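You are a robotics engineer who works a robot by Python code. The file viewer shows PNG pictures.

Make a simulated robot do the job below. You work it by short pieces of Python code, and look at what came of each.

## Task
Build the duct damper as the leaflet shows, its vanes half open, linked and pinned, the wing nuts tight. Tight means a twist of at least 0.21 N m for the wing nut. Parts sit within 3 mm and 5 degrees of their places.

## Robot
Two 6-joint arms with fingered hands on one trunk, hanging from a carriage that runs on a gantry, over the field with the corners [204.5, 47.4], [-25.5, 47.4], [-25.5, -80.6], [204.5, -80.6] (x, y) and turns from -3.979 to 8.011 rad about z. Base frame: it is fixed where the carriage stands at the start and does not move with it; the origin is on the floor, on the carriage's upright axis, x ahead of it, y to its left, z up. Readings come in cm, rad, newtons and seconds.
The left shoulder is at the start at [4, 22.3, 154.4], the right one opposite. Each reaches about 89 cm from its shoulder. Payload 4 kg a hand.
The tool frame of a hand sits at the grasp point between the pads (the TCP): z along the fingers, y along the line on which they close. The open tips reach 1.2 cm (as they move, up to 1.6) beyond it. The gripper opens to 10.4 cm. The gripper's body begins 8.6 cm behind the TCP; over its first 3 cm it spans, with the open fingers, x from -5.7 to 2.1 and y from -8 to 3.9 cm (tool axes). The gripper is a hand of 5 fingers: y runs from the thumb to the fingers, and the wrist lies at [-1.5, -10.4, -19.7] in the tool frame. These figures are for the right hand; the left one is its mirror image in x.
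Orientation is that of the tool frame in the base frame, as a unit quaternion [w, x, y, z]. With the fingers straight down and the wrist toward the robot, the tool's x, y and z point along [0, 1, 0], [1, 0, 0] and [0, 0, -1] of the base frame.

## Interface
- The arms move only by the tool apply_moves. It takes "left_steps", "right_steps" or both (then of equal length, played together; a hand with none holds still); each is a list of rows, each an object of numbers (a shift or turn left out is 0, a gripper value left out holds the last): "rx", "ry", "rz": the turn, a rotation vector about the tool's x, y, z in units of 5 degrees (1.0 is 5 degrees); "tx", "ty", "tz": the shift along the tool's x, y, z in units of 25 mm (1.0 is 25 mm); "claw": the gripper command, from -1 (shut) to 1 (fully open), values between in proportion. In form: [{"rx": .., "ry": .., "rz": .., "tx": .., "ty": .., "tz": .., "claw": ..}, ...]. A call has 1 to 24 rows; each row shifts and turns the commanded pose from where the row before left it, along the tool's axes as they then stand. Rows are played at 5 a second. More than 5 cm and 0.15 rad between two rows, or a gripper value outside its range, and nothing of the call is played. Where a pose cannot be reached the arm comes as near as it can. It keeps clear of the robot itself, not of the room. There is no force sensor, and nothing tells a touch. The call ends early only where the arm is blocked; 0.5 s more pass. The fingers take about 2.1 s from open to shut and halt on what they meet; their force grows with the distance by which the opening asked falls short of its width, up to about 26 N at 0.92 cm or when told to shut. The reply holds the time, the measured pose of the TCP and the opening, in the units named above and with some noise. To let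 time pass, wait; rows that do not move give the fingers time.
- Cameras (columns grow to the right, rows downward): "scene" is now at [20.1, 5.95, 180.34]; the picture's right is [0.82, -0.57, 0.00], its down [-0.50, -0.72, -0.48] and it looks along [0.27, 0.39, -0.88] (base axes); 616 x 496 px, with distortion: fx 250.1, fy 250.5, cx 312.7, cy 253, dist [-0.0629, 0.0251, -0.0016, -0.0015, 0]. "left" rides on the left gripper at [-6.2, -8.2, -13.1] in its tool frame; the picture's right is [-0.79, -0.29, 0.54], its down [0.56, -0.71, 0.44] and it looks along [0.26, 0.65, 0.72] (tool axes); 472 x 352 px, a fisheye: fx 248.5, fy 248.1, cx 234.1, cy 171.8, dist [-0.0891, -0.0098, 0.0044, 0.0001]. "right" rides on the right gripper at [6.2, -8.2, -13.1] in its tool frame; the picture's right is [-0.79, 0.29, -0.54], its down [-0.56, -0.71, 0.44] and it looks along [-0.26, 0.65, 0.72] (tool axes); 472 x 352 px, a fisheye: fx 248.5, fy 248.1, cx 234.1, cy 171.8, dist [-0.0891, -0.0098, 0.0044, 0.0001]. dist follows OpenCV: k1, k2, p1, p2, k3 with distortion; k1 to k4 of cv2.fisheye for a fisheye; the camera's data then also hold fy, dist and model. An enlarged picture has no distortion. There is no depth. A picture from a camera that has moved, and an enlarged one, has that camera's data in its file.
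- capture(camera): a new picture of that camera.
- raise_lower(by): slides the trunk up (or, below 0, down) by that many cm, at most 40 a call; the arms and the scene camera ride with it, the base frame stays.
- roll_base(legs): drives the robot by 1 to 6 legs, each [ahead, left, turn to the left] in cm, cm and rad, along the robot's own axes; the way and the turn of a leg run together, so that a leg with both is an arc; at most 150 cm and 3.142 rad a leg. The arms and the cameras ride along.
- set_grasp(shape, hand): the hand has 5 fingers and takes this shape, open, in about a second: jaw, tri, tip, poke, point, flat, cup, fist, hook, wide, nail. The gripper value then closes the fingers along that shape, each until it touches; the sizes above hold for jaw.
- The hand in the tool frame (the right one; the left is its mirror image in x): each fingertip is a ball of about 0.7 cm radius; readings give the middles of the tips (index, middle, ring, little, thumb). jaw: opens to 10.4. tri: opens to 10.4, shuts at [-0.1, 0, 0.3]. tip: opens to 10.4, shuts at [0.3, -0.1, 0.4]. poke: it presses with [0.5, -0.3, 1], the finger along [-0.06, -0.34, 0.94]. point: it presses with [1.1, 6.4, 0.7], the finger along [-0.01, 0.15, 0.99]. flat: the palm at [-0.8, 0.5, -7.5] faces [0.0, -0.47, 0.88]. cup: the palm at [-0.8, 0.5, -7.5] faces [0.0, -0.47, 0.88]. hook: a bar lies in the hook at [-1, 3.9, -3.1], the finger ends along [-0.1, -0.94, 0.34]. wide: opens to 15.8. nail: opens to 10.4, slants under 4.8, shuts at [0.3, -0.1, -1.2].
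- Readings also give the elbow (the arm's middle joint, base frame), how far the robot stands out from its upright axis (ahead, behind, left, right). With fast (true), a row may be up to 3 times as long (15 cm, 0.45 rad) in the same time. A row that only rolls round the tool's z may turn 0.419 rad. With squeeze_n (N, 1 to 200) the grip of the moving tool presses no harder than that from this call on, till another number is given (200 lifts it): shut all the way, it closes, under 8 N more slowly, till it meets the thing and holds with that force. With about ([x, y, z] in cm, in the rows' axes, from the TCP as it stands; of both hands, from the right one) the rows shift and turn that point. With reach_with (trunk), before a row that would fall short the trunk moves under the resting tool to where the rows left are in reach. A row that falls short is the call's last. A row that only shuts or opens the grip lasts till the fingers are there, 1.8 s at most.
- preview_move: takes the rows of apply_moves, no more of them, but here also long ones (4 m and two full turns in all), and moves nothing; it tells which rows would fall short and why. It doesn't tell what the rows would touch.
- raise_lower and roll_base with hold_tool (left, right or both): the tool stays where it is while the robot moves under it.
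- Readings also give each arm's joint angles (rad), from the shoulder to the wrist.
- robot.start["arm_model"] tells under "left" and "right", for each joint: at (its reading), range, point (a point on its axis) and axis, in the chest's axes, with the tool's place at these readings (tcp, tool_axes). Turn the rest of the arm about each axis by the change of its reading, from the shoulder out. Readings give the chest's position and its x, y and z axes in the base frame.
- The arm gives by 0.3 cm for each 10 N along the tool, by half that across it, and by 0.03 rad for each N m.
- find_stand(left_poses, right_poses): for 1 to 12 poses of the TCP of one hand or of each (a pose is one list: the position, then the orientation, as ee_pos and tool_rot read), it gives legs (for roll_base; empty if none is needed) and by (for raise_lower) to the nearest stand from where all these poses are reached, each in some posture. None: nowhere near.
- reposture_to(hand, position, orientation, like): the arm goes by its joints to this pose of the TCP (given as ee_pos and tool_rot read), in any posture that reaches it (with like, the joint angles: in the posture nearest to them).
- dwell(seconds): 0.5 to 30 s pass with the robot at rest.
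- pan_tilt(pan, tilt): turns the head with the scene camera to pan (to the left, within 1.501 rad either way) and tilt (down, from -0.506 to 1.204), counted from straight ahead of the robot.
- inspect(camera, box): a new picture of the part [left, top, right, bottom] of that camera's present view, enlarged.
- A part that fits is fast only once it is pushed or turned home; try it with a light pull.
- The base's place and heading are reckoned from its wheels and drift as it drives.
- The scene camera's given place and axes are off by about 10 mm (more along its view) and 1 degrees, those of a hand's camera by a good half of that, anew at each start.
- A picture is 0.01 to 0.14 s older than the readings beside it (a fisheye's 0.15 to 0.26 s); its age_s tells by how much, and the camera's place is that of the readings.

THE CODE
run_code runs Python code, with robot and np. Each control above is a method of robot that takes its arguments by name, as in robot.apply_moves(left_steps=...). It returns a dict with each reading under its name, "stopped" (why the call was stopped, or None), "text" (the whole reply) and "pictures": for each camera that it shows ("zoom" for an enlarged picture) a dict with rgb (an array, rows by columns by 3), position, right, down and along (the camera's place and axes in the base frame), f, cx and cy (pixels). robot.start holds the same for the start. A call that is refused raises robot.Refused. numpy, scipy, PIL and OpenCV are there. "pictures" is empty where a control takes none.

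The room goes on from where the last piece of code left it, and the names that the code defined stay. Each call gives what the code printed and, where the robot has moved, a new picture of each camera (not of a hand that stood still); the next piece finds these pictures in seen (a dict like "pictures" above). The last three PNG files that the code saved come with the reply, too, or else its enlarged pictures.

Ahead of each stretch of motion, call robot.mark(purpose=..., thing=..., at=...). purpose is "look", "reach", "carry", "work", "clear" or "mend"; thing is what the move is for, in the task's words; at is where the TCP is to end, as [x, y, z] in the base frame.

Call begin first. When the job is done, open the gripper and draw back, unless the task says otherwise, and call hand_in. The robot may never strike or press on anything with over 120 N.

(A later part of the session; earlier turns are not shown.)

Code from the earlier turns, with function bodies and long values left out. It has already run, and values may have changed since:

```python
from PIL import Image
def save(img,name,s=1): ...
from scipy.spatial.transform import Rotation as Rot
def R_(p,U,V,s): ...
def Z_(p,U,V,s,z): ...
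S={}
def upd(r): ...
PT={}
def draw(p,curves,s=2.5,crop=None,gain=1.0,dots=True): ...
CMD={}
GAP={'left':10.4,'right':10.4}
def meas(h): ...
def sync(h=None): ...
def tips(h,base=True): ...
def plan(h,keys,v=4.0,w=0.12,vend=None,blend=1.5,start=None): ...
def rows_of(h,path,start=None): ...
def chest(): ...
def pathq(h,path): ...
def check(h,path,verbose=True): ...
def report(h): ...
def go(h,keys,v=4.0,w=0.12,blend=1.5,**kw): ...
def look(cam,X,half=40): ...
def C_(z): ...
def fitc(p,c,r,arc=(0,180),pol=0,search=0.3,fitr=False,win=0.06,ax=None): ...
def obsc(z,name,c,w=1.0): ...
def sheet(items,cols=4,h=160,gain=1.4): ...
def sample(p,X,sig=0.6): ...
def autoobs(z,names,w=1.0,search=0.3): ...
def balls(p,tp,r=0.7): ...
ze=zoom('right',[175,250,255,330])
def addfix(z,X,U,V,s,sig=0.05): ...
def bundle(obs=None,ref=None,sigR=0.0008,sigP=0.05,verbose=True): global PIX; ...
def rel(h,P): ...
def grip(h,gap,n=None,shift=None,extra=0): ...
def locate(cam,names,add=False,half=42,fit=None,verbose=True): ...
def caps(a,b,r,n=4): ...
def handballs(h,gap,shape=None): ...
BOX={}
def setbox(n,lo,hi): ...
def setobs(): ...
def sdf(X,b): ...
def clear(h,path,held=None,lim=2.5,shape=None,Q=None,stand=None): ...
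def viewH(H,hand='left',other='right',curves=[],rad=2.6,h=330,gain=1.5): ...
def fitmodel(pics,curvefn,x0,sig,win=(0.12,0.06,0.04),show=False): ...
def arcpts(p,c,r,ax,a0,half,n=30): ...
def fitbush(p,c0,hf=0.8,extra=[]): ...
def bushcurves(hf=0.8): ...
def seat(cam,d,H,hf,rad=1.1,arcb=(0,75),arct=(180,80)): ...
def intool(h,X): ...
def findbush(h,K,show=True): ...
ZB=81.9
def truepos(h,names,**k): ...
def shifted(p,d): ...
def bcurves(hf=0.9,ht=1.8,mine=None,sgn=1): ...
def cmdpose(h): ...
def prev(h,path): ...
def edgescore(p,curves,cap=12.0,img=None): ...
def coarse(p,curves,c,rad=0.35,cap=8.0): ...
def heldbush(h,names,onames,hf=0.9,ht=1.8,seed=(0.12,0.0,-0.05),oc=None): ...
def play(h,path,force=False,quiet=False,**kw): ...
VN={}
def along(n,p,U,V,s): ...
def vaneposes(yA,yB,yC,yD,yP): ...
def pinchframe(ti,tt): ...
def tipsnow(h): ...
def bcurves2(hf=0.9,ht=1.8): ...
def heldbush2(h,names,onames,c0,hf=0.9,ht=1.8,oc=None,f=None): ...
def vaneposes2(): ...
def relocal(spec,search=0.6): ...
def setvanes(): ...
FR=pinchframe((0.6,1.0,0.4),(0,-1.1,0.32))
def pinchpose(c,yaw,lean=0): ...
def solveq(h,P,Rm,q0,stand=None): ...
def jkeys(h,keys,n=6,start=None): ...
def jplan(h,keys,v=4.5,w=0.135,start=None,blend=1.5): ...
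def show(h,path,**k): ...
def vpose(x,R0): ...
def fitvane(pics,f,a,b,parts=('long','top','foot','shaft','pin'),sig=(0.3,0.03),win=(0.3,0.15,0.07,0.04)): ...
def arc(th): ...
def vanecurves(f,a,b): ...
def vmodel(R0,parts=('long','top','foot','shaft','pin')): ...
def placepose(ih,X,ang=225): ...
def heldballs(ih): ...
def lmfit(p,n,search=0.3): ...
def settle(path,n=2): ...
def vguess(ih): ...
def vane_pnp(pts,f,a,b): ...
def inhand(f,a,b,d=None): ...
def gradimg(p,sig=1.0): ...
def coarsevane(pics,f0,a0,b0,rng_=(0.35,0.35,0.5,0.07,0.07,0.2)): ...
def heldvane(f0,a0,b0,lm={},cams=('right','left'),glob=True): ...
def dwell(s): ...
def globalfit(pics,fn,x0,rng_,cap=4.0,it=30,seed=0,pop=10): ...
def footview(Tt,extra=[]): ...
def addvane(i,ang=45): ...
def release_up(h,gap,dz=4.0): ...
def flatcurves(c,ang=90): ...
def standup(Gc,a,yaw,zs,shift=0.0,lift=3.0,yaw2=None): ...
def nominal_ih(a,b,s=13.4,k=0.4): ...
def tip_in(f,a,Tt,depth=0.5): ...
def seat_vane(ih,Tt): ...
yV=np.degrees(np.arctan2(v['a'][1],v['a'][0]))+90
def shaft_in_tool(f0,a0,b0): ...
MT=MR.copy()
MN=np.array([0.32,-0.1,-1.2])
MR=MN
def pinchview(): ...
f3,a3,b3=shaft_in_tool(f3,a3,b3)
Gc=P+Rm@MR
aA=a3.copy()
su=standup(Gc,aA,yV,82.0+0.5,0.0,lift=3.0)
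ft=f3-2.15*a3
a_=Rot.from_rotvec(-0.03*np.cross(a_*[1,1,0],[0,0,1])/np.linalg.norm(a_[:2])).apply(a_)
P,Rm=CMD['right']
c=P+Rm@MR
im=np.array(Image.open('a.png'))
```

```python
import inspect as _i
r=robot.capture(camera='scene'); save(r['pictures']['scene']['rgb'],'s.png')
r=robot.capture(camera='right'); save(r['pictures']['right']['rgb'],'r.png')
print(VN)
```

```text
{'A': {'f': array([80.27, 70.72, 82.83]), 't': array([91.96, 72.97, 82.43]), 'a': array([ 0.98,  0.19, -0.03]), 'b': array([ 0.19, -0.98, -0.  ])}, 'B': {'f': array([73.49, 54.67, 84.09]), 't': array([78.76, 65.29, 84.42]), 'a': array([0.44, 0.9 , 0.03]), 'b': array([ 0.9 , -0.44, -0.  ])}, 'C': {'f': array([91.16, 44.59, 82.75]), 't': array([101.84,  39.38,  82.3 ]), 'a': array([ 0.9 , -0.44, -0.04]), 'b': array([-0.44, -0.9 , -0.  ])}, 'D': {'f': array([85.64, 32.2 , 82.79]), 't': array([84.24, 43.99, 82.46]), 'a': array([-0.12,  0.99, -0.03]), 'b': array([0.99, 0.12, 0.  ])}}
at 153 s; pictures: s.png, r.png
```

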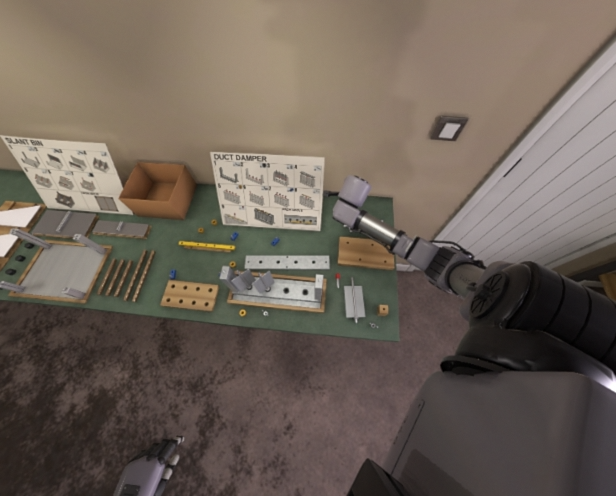

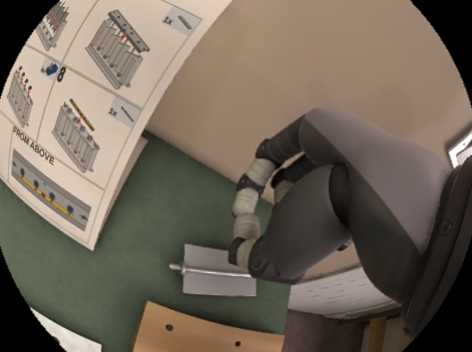

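```python
zr=look('right',[85,71,82.5],60); zs=look('scene',[85,55,82.5],60); zl=look('left',[85,60,82.5],30)
print(zr['rgb'].shape,zs['rgb'].shape,zl['rgb'].shape)
save(zr['rgb'],'a.png'); save(zs['rgb'],'b.png'); save(zl['rgb'],'c.png')
print(S['right_fingertips'], meas('right'), CMD['right'], MR, MT, MN, FR)
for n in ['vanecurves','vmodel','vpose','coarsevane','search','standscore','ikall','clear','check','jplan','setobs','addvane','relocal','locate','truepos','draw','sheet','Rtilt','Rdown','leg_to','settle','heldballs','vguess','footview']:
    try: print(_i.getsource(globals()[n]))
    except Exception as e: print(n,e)
```

```text
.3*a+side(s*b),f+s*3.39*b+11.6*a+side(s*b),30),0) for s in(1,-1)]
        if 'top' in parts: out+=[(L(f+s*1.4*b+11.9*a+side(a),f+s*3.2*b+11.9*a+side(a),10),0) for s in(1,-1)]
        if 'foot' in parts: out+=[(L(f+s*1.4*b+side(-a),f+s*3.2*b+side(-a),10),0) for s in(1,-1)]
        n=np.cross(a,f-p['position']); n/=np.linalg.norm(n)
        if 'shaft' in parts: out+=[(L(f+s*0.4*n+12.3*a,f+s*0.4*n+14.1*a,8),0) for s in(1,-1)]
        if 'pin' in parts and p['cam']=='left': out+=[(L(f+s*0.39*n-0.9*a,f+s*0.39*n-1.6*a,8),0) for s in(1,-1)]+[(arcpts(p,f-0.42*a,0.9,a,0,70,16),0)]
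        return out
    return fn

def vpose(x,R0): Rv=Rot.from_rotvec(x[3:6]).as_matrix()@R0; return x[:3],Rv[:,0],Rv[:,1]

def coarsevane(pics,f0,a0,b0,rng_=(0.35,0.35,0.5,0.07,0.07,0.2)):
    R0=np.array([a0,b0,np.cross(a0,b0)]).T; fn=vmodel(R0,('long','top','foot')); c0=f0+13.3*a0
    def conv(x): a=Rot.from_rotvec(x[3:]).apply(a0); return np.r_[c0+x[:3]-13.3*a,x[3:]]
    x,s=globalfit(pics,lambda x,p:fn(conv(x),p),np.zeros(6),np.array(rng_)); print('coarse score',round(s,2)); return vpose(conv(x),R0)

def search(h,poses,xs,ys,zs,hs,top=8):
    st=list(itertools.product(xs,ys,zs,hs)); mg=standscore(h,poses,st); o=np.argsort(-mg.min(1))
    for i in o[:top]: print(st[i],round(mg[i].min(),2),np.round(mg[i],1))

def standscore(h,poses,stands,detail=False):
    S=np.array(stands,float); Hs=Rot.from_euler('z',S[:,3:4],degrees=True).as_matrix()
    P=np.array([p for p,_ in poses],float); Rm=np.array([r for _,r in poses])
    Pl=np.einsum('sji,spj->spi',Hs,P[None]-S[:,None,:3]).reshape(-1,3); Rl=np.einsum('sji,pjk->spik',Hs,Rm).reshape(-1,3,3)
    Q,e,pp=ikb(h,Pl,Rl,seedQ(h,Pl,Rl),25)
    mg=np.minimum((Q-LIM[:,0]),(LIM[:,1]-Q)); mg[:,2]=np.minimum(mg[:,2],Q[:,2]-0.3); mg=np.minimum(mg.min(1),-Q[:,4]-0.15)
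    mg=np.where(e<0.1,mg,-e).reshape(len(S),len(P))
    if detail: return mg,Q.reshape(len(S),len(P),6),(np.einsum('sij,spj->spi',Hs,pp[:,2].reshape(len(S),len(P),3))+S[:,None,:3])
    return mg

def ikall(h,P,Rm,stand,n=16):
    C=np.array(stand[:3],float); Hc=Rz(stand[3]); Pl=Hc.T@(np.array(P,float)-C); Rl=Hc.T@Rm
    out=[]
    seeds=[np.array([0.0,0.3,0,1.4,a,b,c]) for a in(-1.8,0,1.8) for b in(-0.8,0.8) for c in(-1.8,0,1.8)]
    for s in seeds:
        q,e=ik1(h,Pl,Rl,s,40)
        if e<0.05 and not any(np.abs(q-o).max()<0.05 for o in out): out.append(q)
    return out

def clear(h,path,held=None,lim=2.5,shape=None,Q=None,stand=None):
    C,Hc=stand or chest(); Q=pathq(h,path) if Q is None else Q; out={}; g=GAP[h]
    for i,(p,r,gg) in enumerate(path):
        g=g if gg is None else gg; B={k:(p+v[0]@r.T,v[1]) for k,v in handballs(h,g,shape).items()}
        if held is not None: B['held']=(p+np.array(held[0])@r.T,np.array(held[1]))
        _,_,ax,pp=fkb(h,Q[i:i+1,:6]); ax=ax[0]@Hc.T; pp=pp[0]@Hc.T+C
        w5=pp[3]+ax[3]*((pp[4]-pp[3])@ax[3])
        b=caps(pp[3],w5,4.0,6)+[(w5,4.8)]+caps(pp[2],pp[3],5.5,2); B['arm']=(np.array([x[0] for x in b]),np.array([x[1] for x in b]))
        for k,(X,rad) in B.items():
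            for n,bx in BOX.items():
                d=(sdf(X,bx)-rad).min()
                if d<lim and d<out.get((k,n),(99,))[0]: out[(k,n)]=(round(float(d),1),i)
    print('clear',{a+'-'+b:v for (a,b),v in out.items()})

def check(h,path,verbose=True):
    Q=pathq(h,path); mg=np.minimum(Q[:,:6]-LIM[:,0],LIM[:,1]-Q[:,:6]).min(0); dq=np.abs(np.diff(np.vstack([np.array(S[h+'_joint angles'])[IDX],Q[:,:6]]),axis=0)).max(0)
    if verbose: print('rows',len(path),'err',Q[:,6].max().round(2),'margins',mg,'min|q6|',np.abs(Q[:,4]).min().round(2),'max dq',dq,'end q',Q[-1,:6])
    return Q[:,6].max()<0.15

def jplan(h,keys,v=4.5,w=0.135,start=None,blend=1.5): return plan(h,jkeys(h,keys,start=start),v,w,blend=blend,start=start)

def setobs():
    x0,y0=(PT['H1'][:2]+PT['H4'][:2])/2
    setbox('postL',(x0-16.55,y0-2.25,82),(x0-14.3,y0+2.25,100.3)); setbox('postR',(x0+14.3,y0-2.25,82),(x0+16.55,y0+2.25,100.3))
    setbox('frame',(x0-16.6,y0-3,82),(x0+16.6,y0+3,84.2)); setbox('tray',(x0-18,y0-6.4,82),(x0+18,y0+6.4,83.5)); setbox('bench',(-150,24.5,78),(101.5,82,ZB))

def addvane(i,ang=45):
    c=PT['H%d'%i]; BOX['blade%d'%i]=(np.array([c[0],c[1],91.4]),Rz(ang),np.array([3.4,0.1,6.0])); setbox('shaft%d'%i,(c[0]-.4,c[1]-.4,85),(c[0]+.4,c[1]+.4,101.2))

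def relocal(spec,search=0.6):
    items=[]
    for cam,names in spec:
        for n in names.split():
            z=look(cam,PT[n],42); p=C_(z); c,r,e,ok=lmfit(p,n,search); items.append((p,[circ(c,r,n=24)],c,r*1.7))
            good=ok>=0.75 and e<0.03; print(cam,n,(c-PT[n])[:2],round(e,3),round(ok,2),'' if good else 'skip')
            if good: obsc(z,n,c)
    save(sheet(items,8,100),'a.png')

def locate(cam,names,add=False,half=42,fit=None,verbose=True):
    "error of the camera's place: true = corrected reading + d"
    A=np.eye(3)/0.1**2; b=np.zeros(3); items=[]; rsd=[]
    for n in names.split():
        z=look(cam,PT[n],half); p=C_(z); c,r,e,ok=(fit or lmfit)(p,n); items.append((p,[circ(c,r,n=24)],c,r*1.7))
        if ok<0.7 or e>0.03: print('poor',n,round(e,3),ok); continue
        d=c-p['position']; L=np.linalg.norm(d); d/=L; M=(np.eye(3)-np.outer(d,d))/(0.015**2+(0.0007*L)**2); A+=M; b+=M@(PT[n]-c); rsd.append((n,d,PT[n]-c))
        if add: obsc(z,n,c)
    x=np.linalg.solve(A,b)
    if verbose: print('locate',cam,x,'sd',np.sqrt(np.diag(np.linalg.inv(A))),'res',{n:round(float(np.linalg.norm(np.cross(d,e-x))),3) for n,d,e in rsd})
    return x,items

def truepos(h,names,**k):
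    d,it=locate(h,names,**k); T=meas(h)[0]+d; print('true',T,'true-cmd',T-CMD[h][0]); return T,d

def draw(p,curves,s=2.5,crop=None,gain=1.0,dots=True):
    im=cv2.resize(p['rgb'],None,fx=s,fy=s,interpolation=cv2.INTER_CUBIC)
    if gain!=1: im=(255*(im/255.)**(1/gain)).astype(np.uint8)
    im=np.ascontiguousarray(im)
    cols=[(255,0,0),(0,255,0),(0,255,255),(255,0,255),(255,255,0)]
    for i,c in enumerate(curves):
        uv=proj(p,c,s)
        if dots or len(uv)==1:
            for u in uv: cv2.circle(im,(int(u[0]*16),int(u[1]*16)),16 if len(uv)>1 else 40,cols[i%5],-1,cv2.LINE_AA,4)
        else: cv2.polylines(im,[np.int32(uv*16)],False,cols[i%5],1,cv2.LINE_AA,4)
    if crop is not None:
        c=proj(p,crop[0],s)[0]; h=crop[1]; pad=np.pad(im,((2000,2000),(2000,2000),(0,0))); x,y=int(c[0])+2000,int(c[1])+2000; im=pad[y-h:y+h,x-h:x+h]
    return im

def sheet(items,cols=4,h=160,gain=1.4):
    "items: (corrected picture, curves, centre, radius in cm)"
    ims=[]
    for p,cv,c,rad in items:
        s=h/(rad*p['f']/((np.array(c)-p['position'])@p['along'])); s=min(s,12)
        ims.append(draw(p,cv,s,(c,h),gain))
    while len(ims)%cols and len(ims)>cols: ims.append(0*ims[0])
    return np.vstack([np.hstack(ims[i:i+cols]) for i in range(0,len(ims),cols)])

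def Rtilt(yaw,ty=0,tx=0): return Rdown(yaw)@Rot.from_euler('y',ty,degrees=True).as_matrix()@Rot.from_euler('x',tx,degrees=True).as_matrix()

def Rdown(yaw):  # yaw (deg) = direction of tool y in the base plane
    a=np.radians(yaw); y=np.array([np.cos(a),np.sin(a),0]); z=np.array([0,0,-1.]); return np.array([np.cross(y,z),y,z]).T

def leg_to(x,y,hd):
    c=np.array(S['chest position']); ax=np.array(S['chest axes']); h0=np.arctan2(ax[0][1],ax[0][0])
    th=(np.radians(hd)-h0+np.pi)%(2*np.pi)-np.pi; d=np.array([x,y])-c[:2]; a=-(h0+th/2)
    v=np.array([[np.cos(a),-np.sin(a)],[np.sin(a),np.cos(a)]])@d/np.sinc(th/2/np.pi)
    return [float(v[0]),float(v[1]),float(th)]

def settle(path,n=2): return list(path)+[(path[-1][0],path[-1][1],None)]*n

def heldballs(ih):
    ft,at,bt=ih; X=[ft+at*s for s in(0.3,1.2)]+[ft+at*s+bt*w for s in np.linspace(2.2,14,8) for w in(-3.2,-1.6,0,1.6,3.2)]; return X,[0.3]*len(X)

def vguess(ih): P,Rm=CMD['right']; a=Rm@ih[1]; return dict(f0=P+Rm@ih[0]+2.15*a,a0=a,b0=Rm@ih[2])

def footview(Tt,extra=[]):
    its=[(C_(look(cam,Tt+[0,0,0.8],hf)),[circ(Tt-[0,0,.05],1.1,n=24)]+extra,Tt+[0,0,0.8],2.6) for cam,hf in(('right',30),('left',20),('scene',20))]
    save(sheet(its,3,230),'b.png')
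at 153 s; pictures: a.png, b.png, c.png
```

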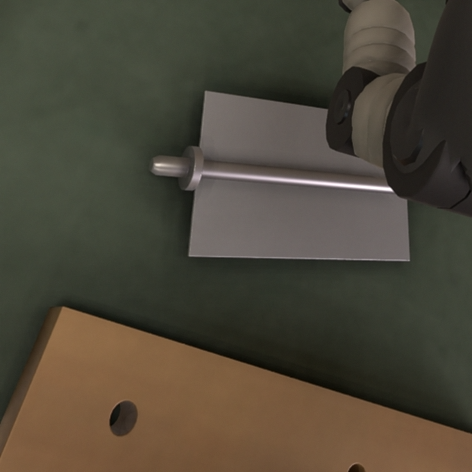

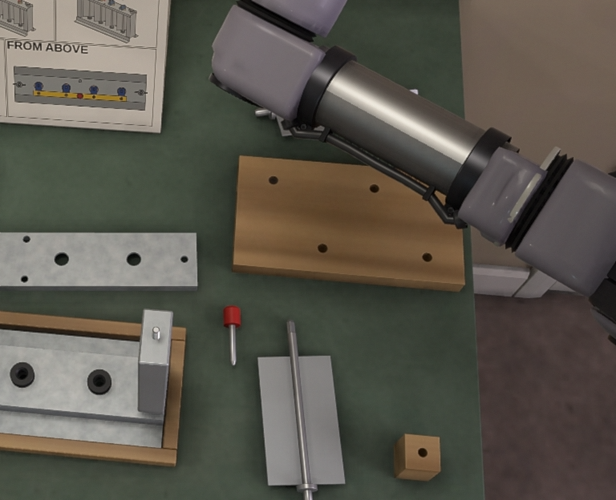

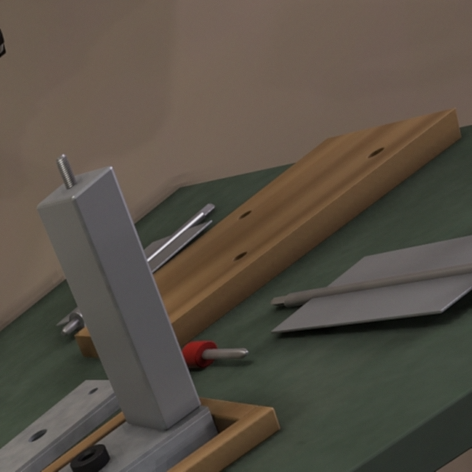

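```python
pr=C_(zr); pl=C_(zl)
f,a,b=vane_pnp([(pr,205,91,1,0,-3.39),(pr,189,256,1,0,3.39),(pr,410,261,1,11.9,3.39),(pr,152,164,1,-2.15,0),(pl,213,207,1,15.68,0)],np.array([80,70.7,82.8]),np.array([1.,0,0]),np.array([0,-1.,0]))
print(f,a,b)
f,a,b=fitvane([pr],f,a,b,('long','foot','top'),sig=(0.15,0.02),win=(0.12,0.07,0.04))
VN['A']=dict(f=f,a=a,b=b,t=f+11.9*a); print(VN['A'],f+13.3*a)
save(np.hstack([draw(pr,vanecurves(f,a,b),1.2),draw(pl,vanecurves(f,a,b),1.2)]),'a.png')
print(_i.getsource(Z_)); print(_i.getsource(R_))
ps=C_(zs)
for uv in[(459,20),(461,80),(464,150),(473,330),(481,480)]: print(uv,Z_(ps,*uv,81.95))
print(S['right_fingertips'],MT,MN,FR,ZB,CMD['right'])
ze=look('right',[100,68,82],50); save(ze['rgb'],'b.png')
```

```text
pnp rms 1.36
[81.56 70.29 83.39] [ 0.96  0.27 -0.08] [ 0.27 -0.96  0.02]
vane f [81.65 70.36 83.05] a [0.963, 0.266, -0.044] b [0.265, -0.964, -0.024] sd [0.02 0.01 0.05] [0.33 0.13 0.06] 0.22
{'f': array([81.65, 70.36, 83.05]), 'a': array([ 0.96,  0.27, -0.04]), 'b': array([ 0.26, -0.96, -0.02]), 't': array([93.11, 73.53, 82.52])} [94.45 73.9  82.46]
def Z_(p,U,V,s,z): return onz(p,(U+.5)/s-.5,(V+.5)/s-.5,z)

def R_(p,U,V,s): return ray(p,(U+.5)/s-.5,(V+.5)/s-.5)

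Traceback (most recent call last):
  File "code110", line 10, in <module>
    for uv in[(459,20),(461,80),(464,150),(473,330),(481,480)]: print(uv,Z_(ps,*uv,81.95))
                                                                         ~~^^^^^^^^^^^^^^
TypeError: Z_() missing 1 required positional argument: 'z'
at 153 s; pictures: a.png
```

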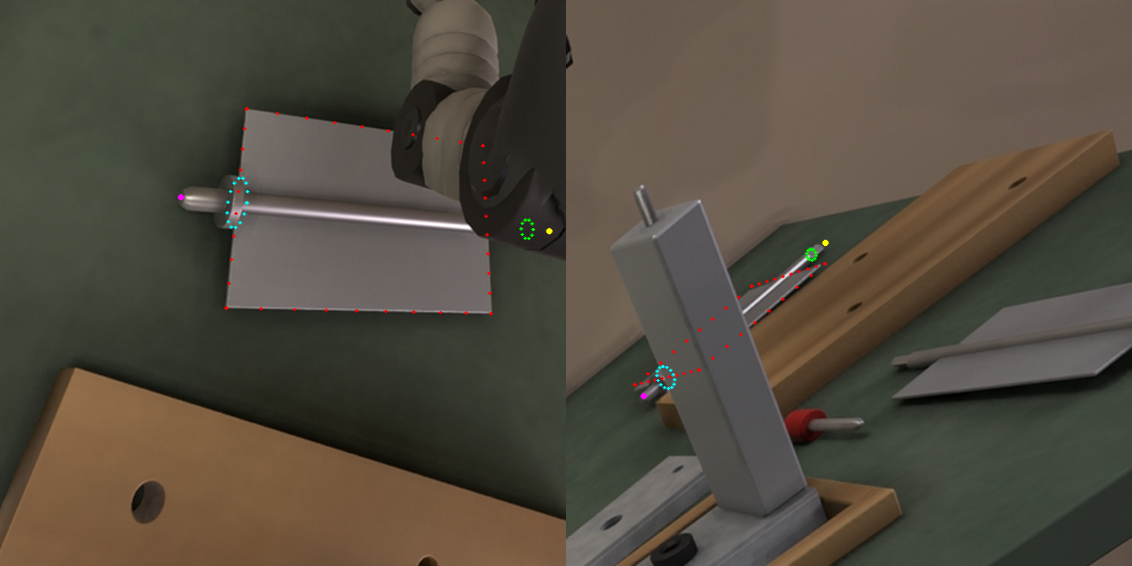

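```python
ps=C_(zs)
for uv in[(459,20),(461,80),(464,150),(473,330),(481,480)]: print(uv,Z_(ps,*uv,1,81.95))
print(S['right_fingertips'],MT,MN,FR,ZB,CMD['right'],GAP)
ze=look('right',[100,68,82],50); save(ze['rgb'],'b.png')
print(BOX.keys()); print(S['right_joint angles'])
```

```text
(459, 20) [101.37  84.57  81.95]
(461, 80) [101.26  76.69  81.95]
(464, 150) [101.2   68.08  81.95]
(473, 330) [101.19  48.4   81.95]
(481, 480) [101.23  34.26  81.95]
[[0.59, 0.23, -1.35], [-0.96, -0.28, -5.75], [-2.6, -0.55, -6.3], [-4.35, -0.86, -7.08], [0.0, -0.66, -1.24]] [ 0.3  -0.05  0.36] [ 0.32 -0.1  -1.2 ] [[ 0.96  0.27 -0.01]
 [-0.27  0.96 -0.04]
 [ 0.    0.04  1.  ]] 81.9 (array([78.6 , 70.45, 99.8 ]), array([[-1.  ,  0.09, -0.01],
       [ 0.09,  1.  ,  0.04],
       [ 0.01,  0.04, -1.  ]])) {'left': 3.0, 'right': 0}
dict_keys(['postL', 'postR', 'frame', 'tray', 'bench', 'leaflet', 'carton', 'wall', 'block', 'rack', 'rail', 'blade1', 'shaft1', 'blade2', 'shaft2'])
[-0.023, 0.593, 0.0, 1.496, -0.045, -1.206, 1.25]
at 153 s; pictures: b.png
```

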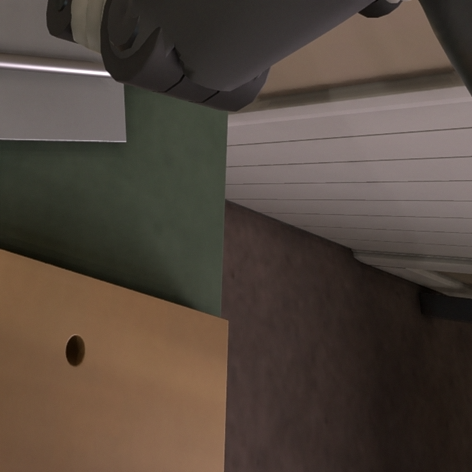

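```python
MR=MN
v=VN['A']; c=v['f']+13.3*v['a']; yawA=np.degrees(np.arctan2(v['a'][1],v['a'][0]))+90
cA=np.r_[c[:2],82.75]
P,Rm=pinchpose(cA+[0,0,2.2],yawA)
path=plan('right',[(P+[-2,0,3.5],Rm,1.9),(P,Rm,1.9,2.0)],v=4.0)
check('right',path); clear('right',path)
robot.mark(purpose='mend',thing='vane',at=[float(x) for x in P])
play('right',settle(path,1))
f,a,b=shaft_in_tool(v['f'],v['a'],v['b'])
pinchview()
```

```text
rows 8 err 0.0 margins [1.   0.77 0.69 2.82 0.86 1.71] min|q6| 0.38 max dq [0.05 0.03 0.14 0.02 0.14 0.03] end q [-0.03  0.6   0.73 -0.04 -0.38  1.22]
clear {'fingers-bench': (0.8, 7), 'thumb-bench': (0.7, 7)}
right t 155.7 P [94.88 74.04 83.78] dP [0.12 0.   0.03] dR [0.04 0.   0.06] gap 1.78 chest z 149.08
vane f [81.4  70.44 82.77] a [0.966, 0.258, -0.035] b [0.26, -0.957, 0.125] sd [0.01 0.01 0.02] [0.12 0.21 0.1 ] 0.12
pinch at s 13.53 pinch centre off the axis [ 0.11 -0.03  2.68]
at 156 s; pictures: scene, right, a.png
```

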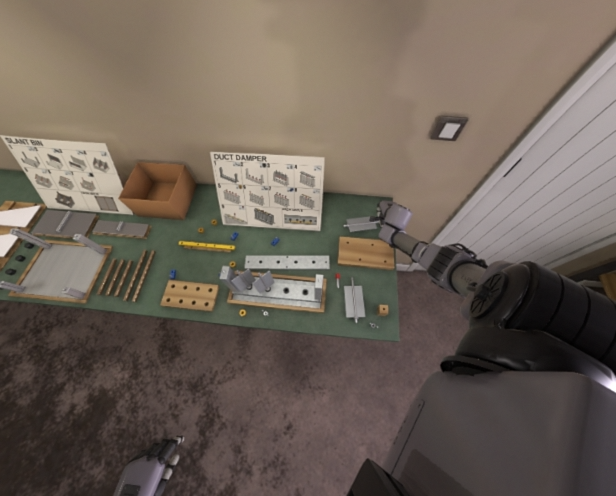

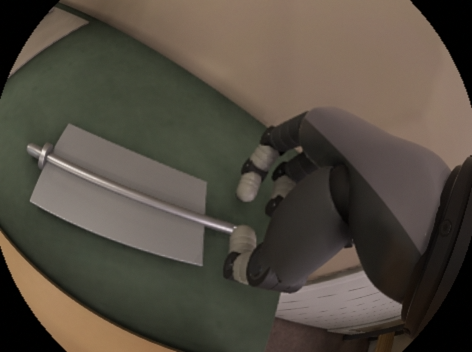

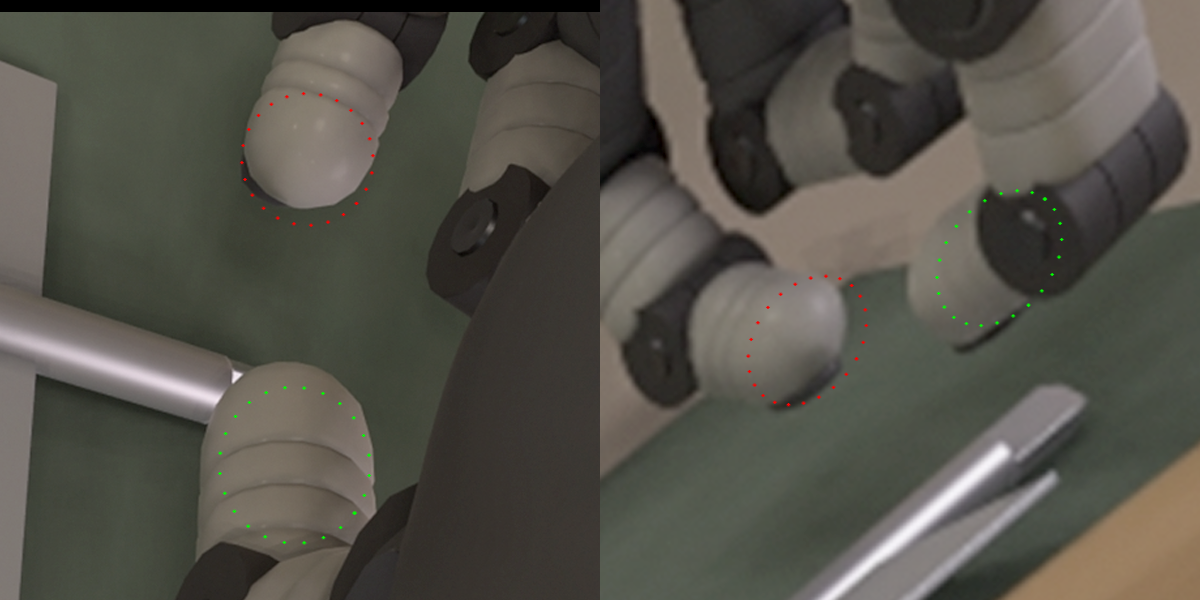

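```python
VN['A']=dict(f=f,a=a,b=b,t=f+11.9*a)
P,Rm=CMD['right']; ah=a*[1,1,0]/np.linalg.norm(a[:2]); bh=np.array([ah[1],-ah[0],0])
Pg=P+[0,0,-2.2]-0.2*ah-0.04*bh
robot.mark(purpose='mend',thing='vane',at=[float(x) for x in Pg])
play('right',[(P+(Pg-P)*t,Rm,None) for t in(0.3,0.7,0.93,1)]+[(Pg,Rm,0)],squeeze_n=5)
print(S['right_fingertips']); f,a,b=shaft_in_tool(f,a,b); pinchview()
```

```text
right t 157.9 P [94.55 74.05 81.68] dP [-0.01  0.03  0.13] dR [0.04 0.   0.06] gap 0.31 chest z 149.08
[[0.55, 0.6, -1.18], [-1.0, -0.38, -5.03], [-2.58, -0.71, -5.78], [-4.21, -0.97, -6.42], [0.03, -1.05, -1.31]]
vane f [81.44 70.54 82.67] a [0.966, 0.258, -0.026] b [0.259, -0.966, 0.015] sd [0.01 0.01 0.02] [0.13 0.19 0.1 ] 0.13
pinch at s 13.22 pinch centre off the axis [ 0.03 -0.05  0.55]
at 158 s; pictures: scene, right, a.png
```

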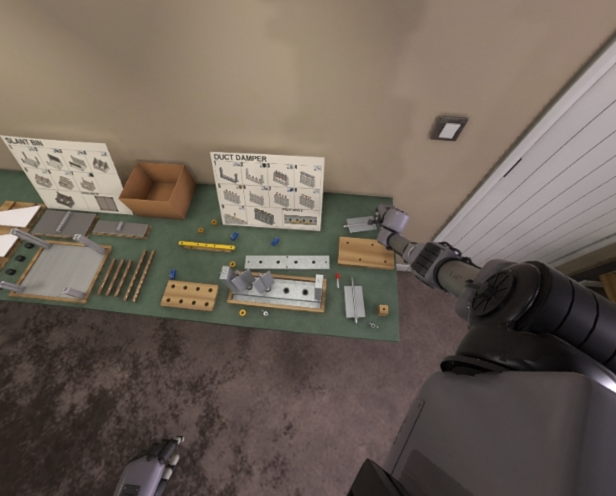

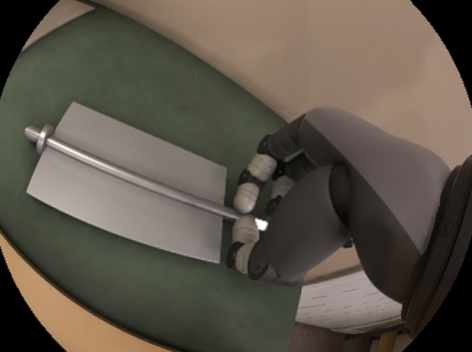

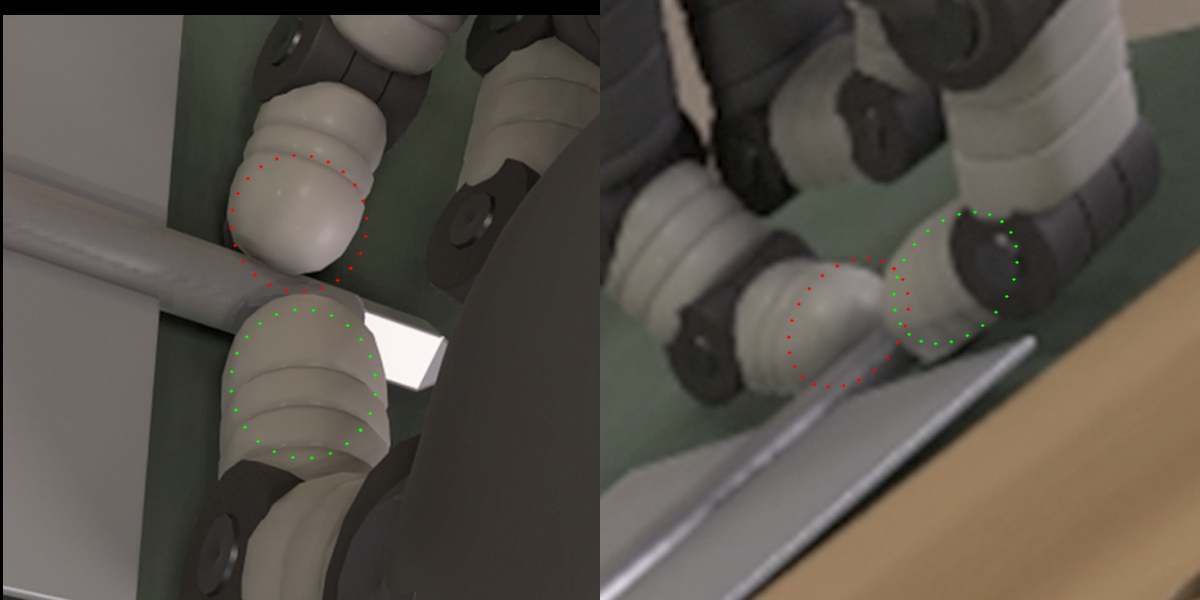

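```python
P,Rm=CMD['right']; c0=P+Rm@MR; c1=np.array([103.0,72.2,c0[2]])
ft=f[:2]-0.2*a[:2]; L=np.linalg.norm(c0[:2]-ft); path=[(P+[0,0,0.25],Rm,None),(P+[0,0,0.6],Rm,None)]
n=9; ss=(1-np.cos(np.pi*np.arange(1,n+1)/n))/2; sp=0
for s in ss:
    for u in np.linspace(sp,s,10): 
        q=(c0+(c1-c0)*u)[:2]; d=(q-ft)/np.linalg.norm(q-ft); ft=q-L*d
    sp=s; yw=np.degrees(np.arctan2(d[1],d[0]))+90
    path.append((*pinchpose(c0+(c1-c0)*s+[0,0,0.7-0.45*np.clip((s-0.75)/0.25,0,1)],yw),None))
path.append((*pinchpose(c1+[0,0,-0.05],yw),None))
print(ft,yw); check('right',path); clear('right',path)
robot.mark(purpose='mend',thing='vane',at=[float(x) for x in path[-1][0]])
play('right',settle(path,1))
a0=np.r_[d,-0.035]; a0/=np.linalg.norm(a0); b0=np.array([d[1],-d[0],0]); f0=np.r_[ft+0.2*d,82.75]
f,a,b=shaft_in_tool(f0,a0,b0); pinchview()
```

```text
[89.58 71.62] 92.45505741459466
rows 12 err 0.02 margins [1.04 0.74 0.47 2.67 1.64 1.42] min|q6| 0.26 max dq [0.03 0.01 0.05 0.02 0.03 0.06] end q [-0.09  0.61  0.57 -0.19 -0.32  1.58]
clear {'fingers-bench': (-1.2, 0), 'thumb-bench': (-1.2, 0)}
right t 160.7 P [103.38  72.33  81.61] dP [0.05 0.06 0.11] dR [0.12 0.11 0.05] gap 0.29 chest z 149.08
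vane f [89.82 72.27 82.65] a [1.0, 0.01, -0.028] b [0.01, -1.0, 0.008] sd [0.01 0.01 0.02] [0.13 0.17 0.1 ] 0.12
pinch at s 13.22 pinch centre off the axis [ 0.02 -0.14  0.53]
at 161 s; pictures: scene, right, a.png
```

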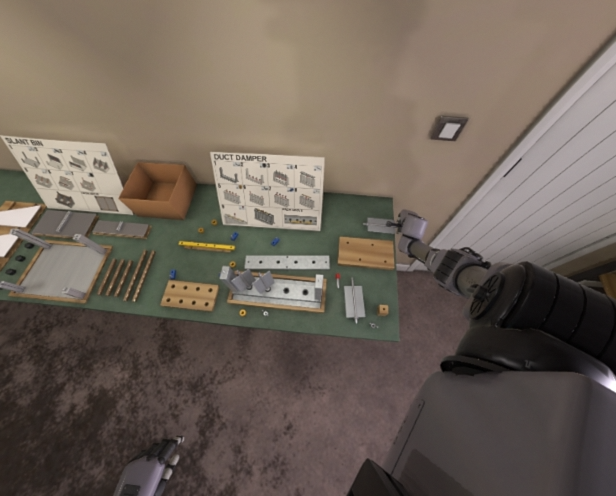

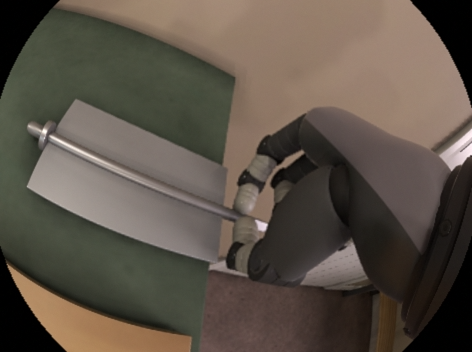

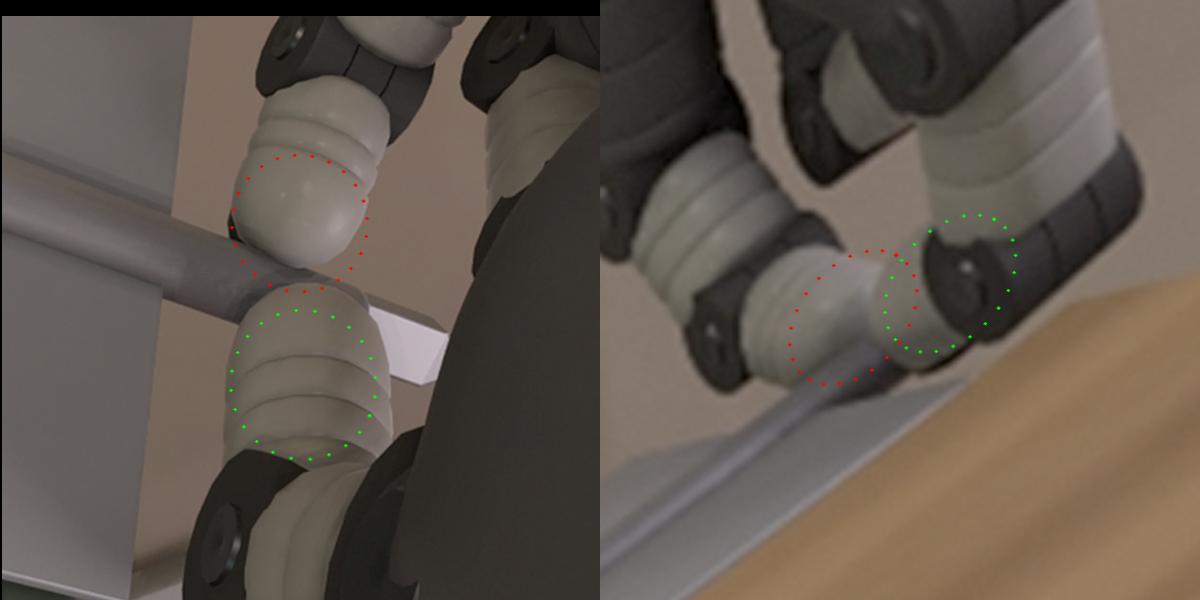

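```python
P,Rm=CMD['right']
robot.mark(purpose='mend',thing='vane',at=[float(P[0]),float(P[1]),84.4])
play('right',[(P,Rm,2.4),(P+[0,0,0.9],Rm,2.4),(P+[0,0,2.3],Rm,2.4),(P+[0,0,2.9],Rm,2.4)])
upd(robot.set_grasp(shape='tip',hand='right')); MR=MT; GAP['right']=10.4
print(S['right_fingertips'],S['right_opening'] if 'right_opening' in S else '')
f,a,b=shaft_in_tool(f,a,b)
```

```text
right t 163.0 P [103.38  72.31  84.34] dP [ 0.05  0.04 -0.06] dR [0.12 0.11 0.05] gap 2.42 chest z 149.08
[[1.18, 5.64, 0.37], [-0.95, -0.37, -4.85], [-2.62, -0.62, -5.55], [-4.16, -1.06, -6.22], [0.01, -5.89, 0.26]] 
vane f [89.7  72.07 82.82] a [0.999, 0.013, -0.038] b [0.013, -1.0, 0.005] sd [0.01 0.01 0.03] [0.15 0.23 0.09] 0.22
pinch at s 13.33 pinch centre off the axis [0.06 0.09 1.68]
at 164 s; pictures: scene, right, 936_zoom.png
```

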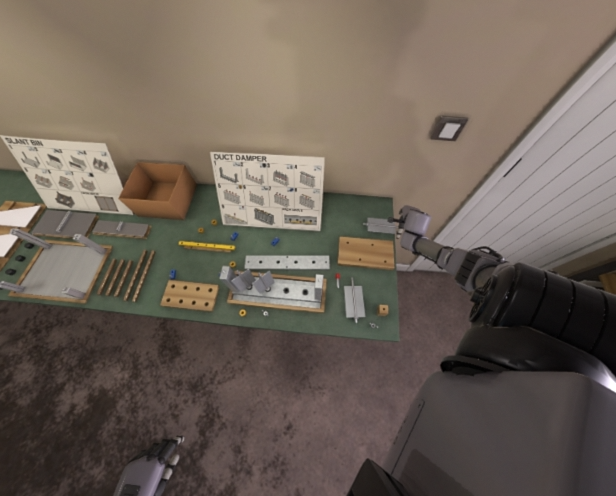

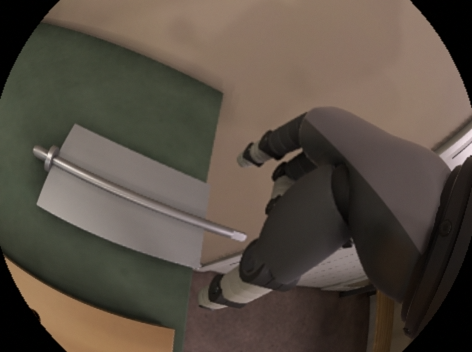

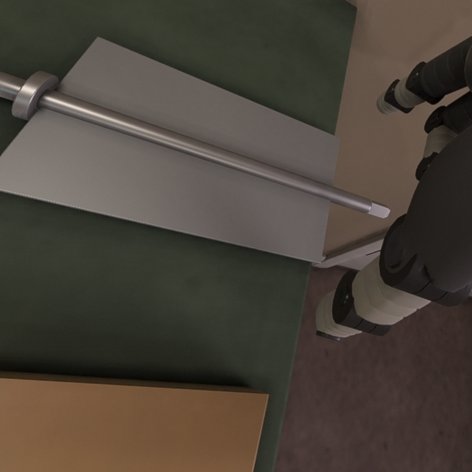

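```python
print(tips('right'))
VN['A']=dict(f=f,a=a,b=b,t=f+11.9*a)
c=f+13.3*a; c[2]=82.30; yawA=90.8
Pg,Rg=pinchpose(c+[0,0,-0.03],yawA)
P,Rm=CMD['right']
path=plan('right',[(P+(Pg-P)*0.15,None,5.0),(Pg,Rg,2.2,0.6)],blend=1.0)
print(len(path)); clear('right',path)
robot.mark(purpose='reach',thing='vane',at=[float(x) for x in Pg])
play('right',path+[(Pg,Rg,0)],squeeze_n=5)
print(S['right_fingertips']); f,a,b=shaft_in_tool(f,a,b); pinchview()
```

```text
[[103.55  78.07  84.2 ]
 [104.24  71.53  89.17]
 [105.81  70.87  89.84]
 [107.21  70.06  90.47]
 [102.01  66.59  83.87]]
9
clear {'fingers-bench': (0.8, 8), 'thumb-bench': (0.5, 8), 'thumb-rack': (2.0, 0)}
right t 171.5 P [103.23  72.33  82.64] dP [-0.06  0.13  0.01] dR [ 0.09 -0.09  0.2 ] gap 0.18 chest z 149.08
[[0.58, 0.79, 0.4], [-0.95, -0.46, -5.12], [-2.56, -0.68, -5.85], [-4.18, -0.99, -6.63], [-0.02, -0.84, 0.32]]
vane f [89.74 71.98 82.82] a [0.999, 0.024, -0.039] b [0.024, -1.0, 0.017] sd [0.01 0.01 0.02] [0.14 0.18 0.09] 0.15
pinch at s 13.21 pinch centre off the axis [-0.    0.08 -0.03]
at 172 s; pictures: scene, right, a.png
```

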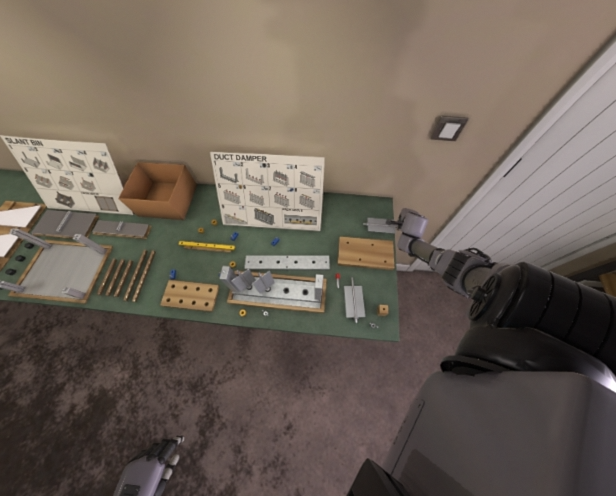

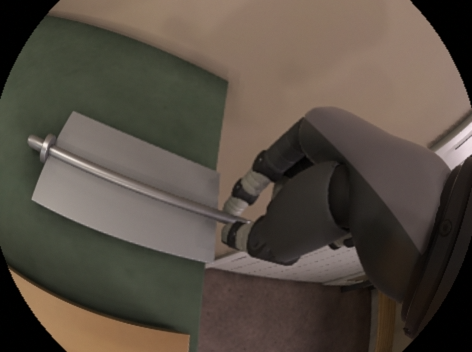

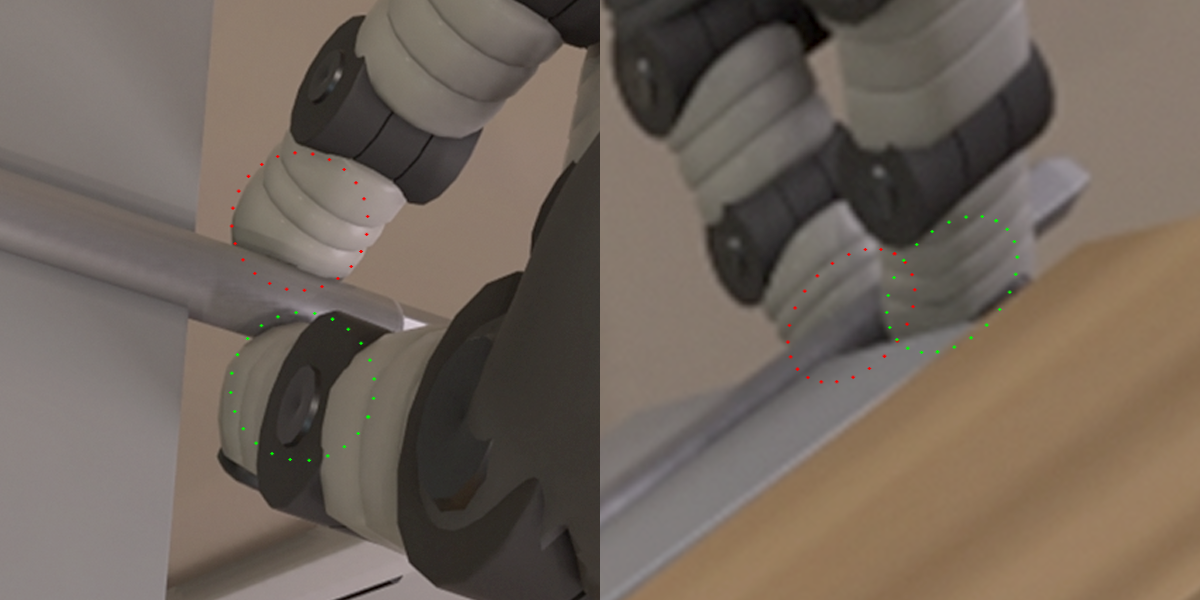

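```python
P,Rm=CMD['right']; Gc=P+Rm@MR
path=standup(Gc,a,yawA,81.95,shift=0.0,lift=4.0)
check('right',path); clear('right',path)
robot.mark(purpose='carry',thing='vane',at=[float(x) for x in path[-1][0]])
play('right',settle(path,2),squeeze_n=5)
print(S['right_fingertips'])
P,Rm=CMD['right']; c=P+Rm@MR
f,a,b,pics=heldvane(c-[0,0,13.3],np.array([0,0,1.]),np.array([0,-1.,0]),cams=('right','left'))
```

```text
rows 20 err 0.02 margins [0.68 0.81 0.71 2.71 0.78 1.32] min|q6| 0.44 max dq [0.05 0.04 0.1  0.03 0.07 0.04] end q [-0.29  0.87  1.62  0.15 -1.23  1.57]
clear {'fingers-bench': (0.9, 0), 'thumb-bench': (1.0, 0)}
right t 176.1 P [ 87.87  71.98 101.8 ] dP [ 0.01  0.15 -0.01] dR [ 0.09 -0.09  0.2 ] gap 0.18 chest z 149.08
[[0.58, 0.79, 0.4], [-1.02, -0.24, -5.71], [-2.69, -0.51, -6.43], [-4.29, -0.81, -6.93], [0.0, -0.98, 0.29]]
coarse score 0.86
vane f [87.55 71.97 87.92] a [0.014, -0.007, 1.0] b [-0.028, -1.0, -0.007] sd [0.01 0.01 0.02] [0.06 0.05 0.1 ] 0.37
tilt deg [ 0.79 -0.41] blade angle 268.4 foot tip [87.52 71.98 85.77] pinch at s 13.53 off axis [-0.18  0.    0.  ]
at 176 s; pictures: scene, right, a.png
```

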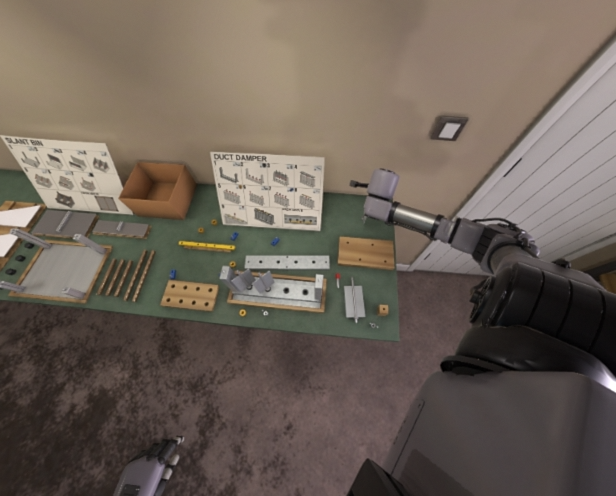

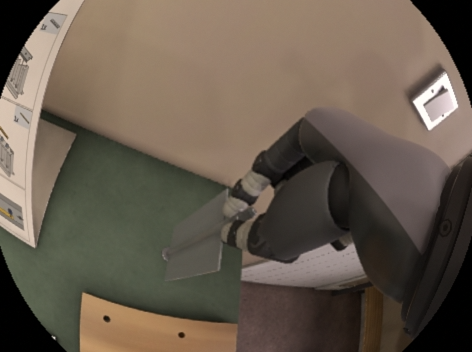

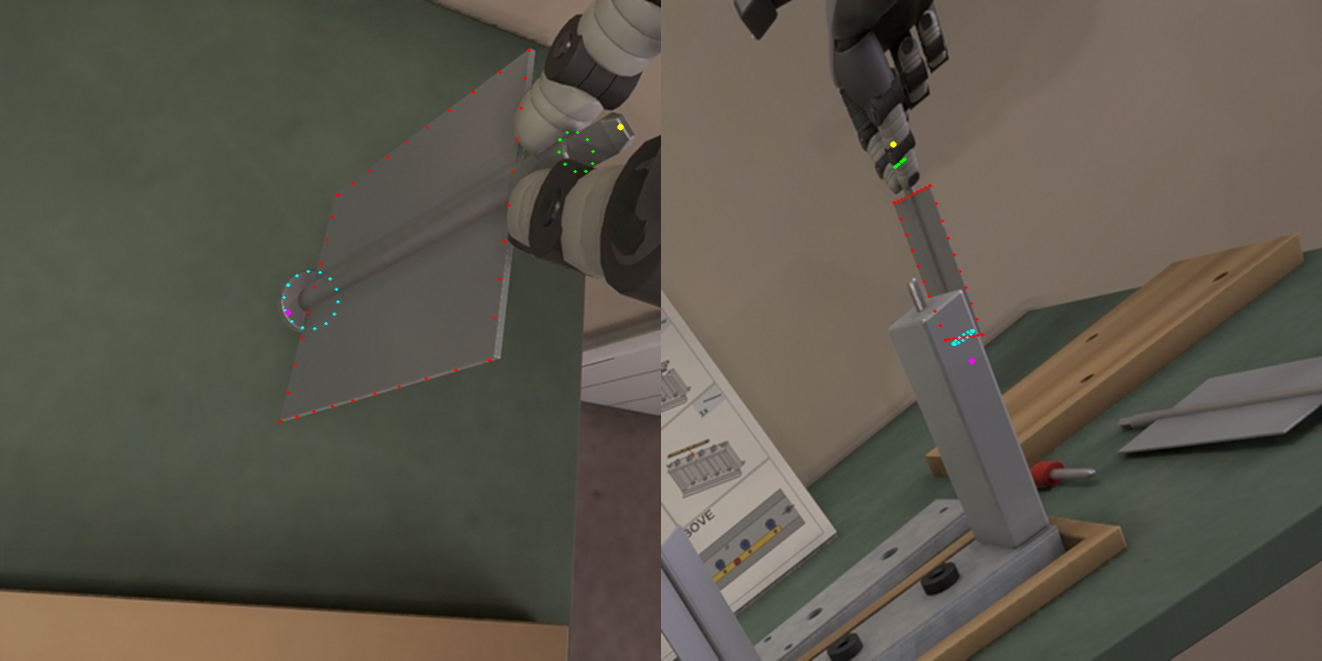

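```python
b=-b
ih=nominal_ih(a,b,s=13.5); Tt=PT['H3']+[0,0,0.9]
def vk(x,y,z,ang,v=None): return (*placepose(ih,[x,y,z],ang),None)+((v,) if v else ())
keys=[vk(79,57,86.9,104),vk(70,48.5,86.9,165),vk(61.5,45,86.6,218),vk(Tt[0],Tt[1],Tt[2]+0.7,225,1.5)]
path=plan('right',keys,v=3.5,w=0.13,blend=2.5)
check('right',path); clear('right',path,held=heldballs(ih))
Q=pathq('right',path); print(np.round(Q[:,:6],2))
```

```text
rows 27 err 0.01 margins [0.79 0.37 0.4  1.98 0.46 1.43] min|q6| 1.07 max dq [0.06 0.09 0.08 0.11 0.08 0.15] end q [ 0.06  0.2   1.89  0.77 -1.55 -0.9 ]
clear {'held-rack': (2.5, 3), 'held-frame': (1.6, 26), 'held-tray': (2.3, 26)}
[[-0.3   0.86  1.65  0.14 -1.24  1.57]
 [-0.32  0.83  1.72  0.1  -1.27  1.56]
 [-0.33  0.78  1.8   0.04 -1.31  1.52]
 [-0.34  0.7   1.88 -0.02 -1.35  1.46]
 [-0.33  0.61  1.94 -0.09 -1.39  1.38]
 [-0.32  0.52  1.99 -0.15 -1.39  1.28]
 [-0.33  0.48  2.02 -0.16 -1.34  1.17]
 [-0.35  0.48  2.04 -0.14 -1.28  1.07]
 [-0.36  0.47  2.06 -0.1  -1.23  0.96]
 [-0.37  0.47  2.08 -0.05 -1.17  0.84]
 [-0.37  0.46  2.09  0.01 -1.13  0.71]
 [-0.36  0.46  2.1   0.08 -1.1   0.58]
 [-0.35  0.46  2.11  0.16 -1.08  0.44]
 [-0.33  0.46  2.11  0.25 -1.07  0.3 ]
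 [-0.31  0.47  2.11  0.35 -1.07  0.16]
 [-0.27  0.47  2.09  0.46 -1.09  0.01]
 [-0.23  0.47  2.07  0.56 -1.12 -0.13]
 [-0.17  0.47  2.04  0.66 -1.16 -0.28]
 [-0.12  0.46  2.    0.74 -1.22 -0.42]
 [-0.06  0.44  1.96  0.82 -1.28 -0.56]
 [ 0.    0.41  1.91  0.87 -1.36 -0.68]
 [ 0.04  0.38  1.88  0.89 -1.42 -0.77]
 [ 0.06  0.33  1.88  0.87 -1.46 -0.81]
 [ 0.06  0.29  1.89  0.84 -1.49 -0.84]
 [ 0.06  0.24  1.89  0.8  -1.52 -0.87]
 [ 0.06  0.21  1.89  0.78 -1.54 -0.89]
 [ 0.06  0.2   1.89  0.77 -1.55 -0.9 ]]
at 176 s; pictures: none, as the robot has not moved
```

```python
robot.mark(purpose='carry',thing='vane',at=[float(x) for x in path[-1][0]])
play('right',settle(path,4),squeeze_n=12)
f,a,b,pics=heldvane(**vguess(ih),lm={'right':'H4 T4 RH2 RH3','left':'Y2 Y3'} if False else {'right':'T4 Y2 RH2 RH3','left':'Y2 Y3'})
print(Tt, [k for k in PT])
```

```text
right t 183.5 P [ 59.33  39.43 101.67] dP [ 0.04  0.01 -0.11] dR [0.01 0.06 0.13] gap 0.0 chest z 149.08
poor RH3 0.033 0.6833333333333333
locate right [ 0.17  0.03 -0.16] sd [0.02 0.02 0.04] res {'T4': 0.008, 'Y2': 0.014, 'RH2': 0.016}
locate left [ 0.02 -0.03 -0.06] sd [0.03 0.09 0.05] res {'Y2': 0.012, 'Y3': 0.005}
coarse score 0.62
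vane f [59.49 38.   88.2 ] a [-0.006, 0.079, 0.997] b [-0.698, -0.714, 0.052] sd [0.02 0.01 0.01] [0.09 0.1  0.14] 0.45
tilt deg [-0.37  4.55] blade angle 225.6 foot tip [59.51 37.83 86.06] pinch at s 13.27 off axis [ 0.07  0.13 -0.01]
[59.47 39.18 85.07] ['Afb', 'Aff', 'Atb', 'Atf', 'B1', 'B2', 'B3', 'B4', 'BH', 'Bfl', 'Bfr', 'Btl', 'Btr', 'Cfb', 'Cff', 'Ctb', 'Ctf', 'Dfl', 'Dfr', 'Dtl', 'Dtr', 'H1', 'H2', 'H3', 'H4', 'K1', 'K2', 'K3', 'K4', 'L2', 'L3', 'L4', 'L5', 'NL', 'NR', 'PLfl', 'PLfr', 'PRfl', 'PRfr', 'RH1', 'RH2', 'RH3', 'RH4', 'RMB', 'RMF', 'RSL', 'RSR', 'SL', 'SR', 'W11', 'W12', 'W13', 'W14', 'W21', 'W22', 'W23', 'W24', 'Y1', 'Y2', 'Y3', 'Y4', 'T1', 'T2', 'T3', 'T4']
at 184 s; pictures: scene, right, a.png
```

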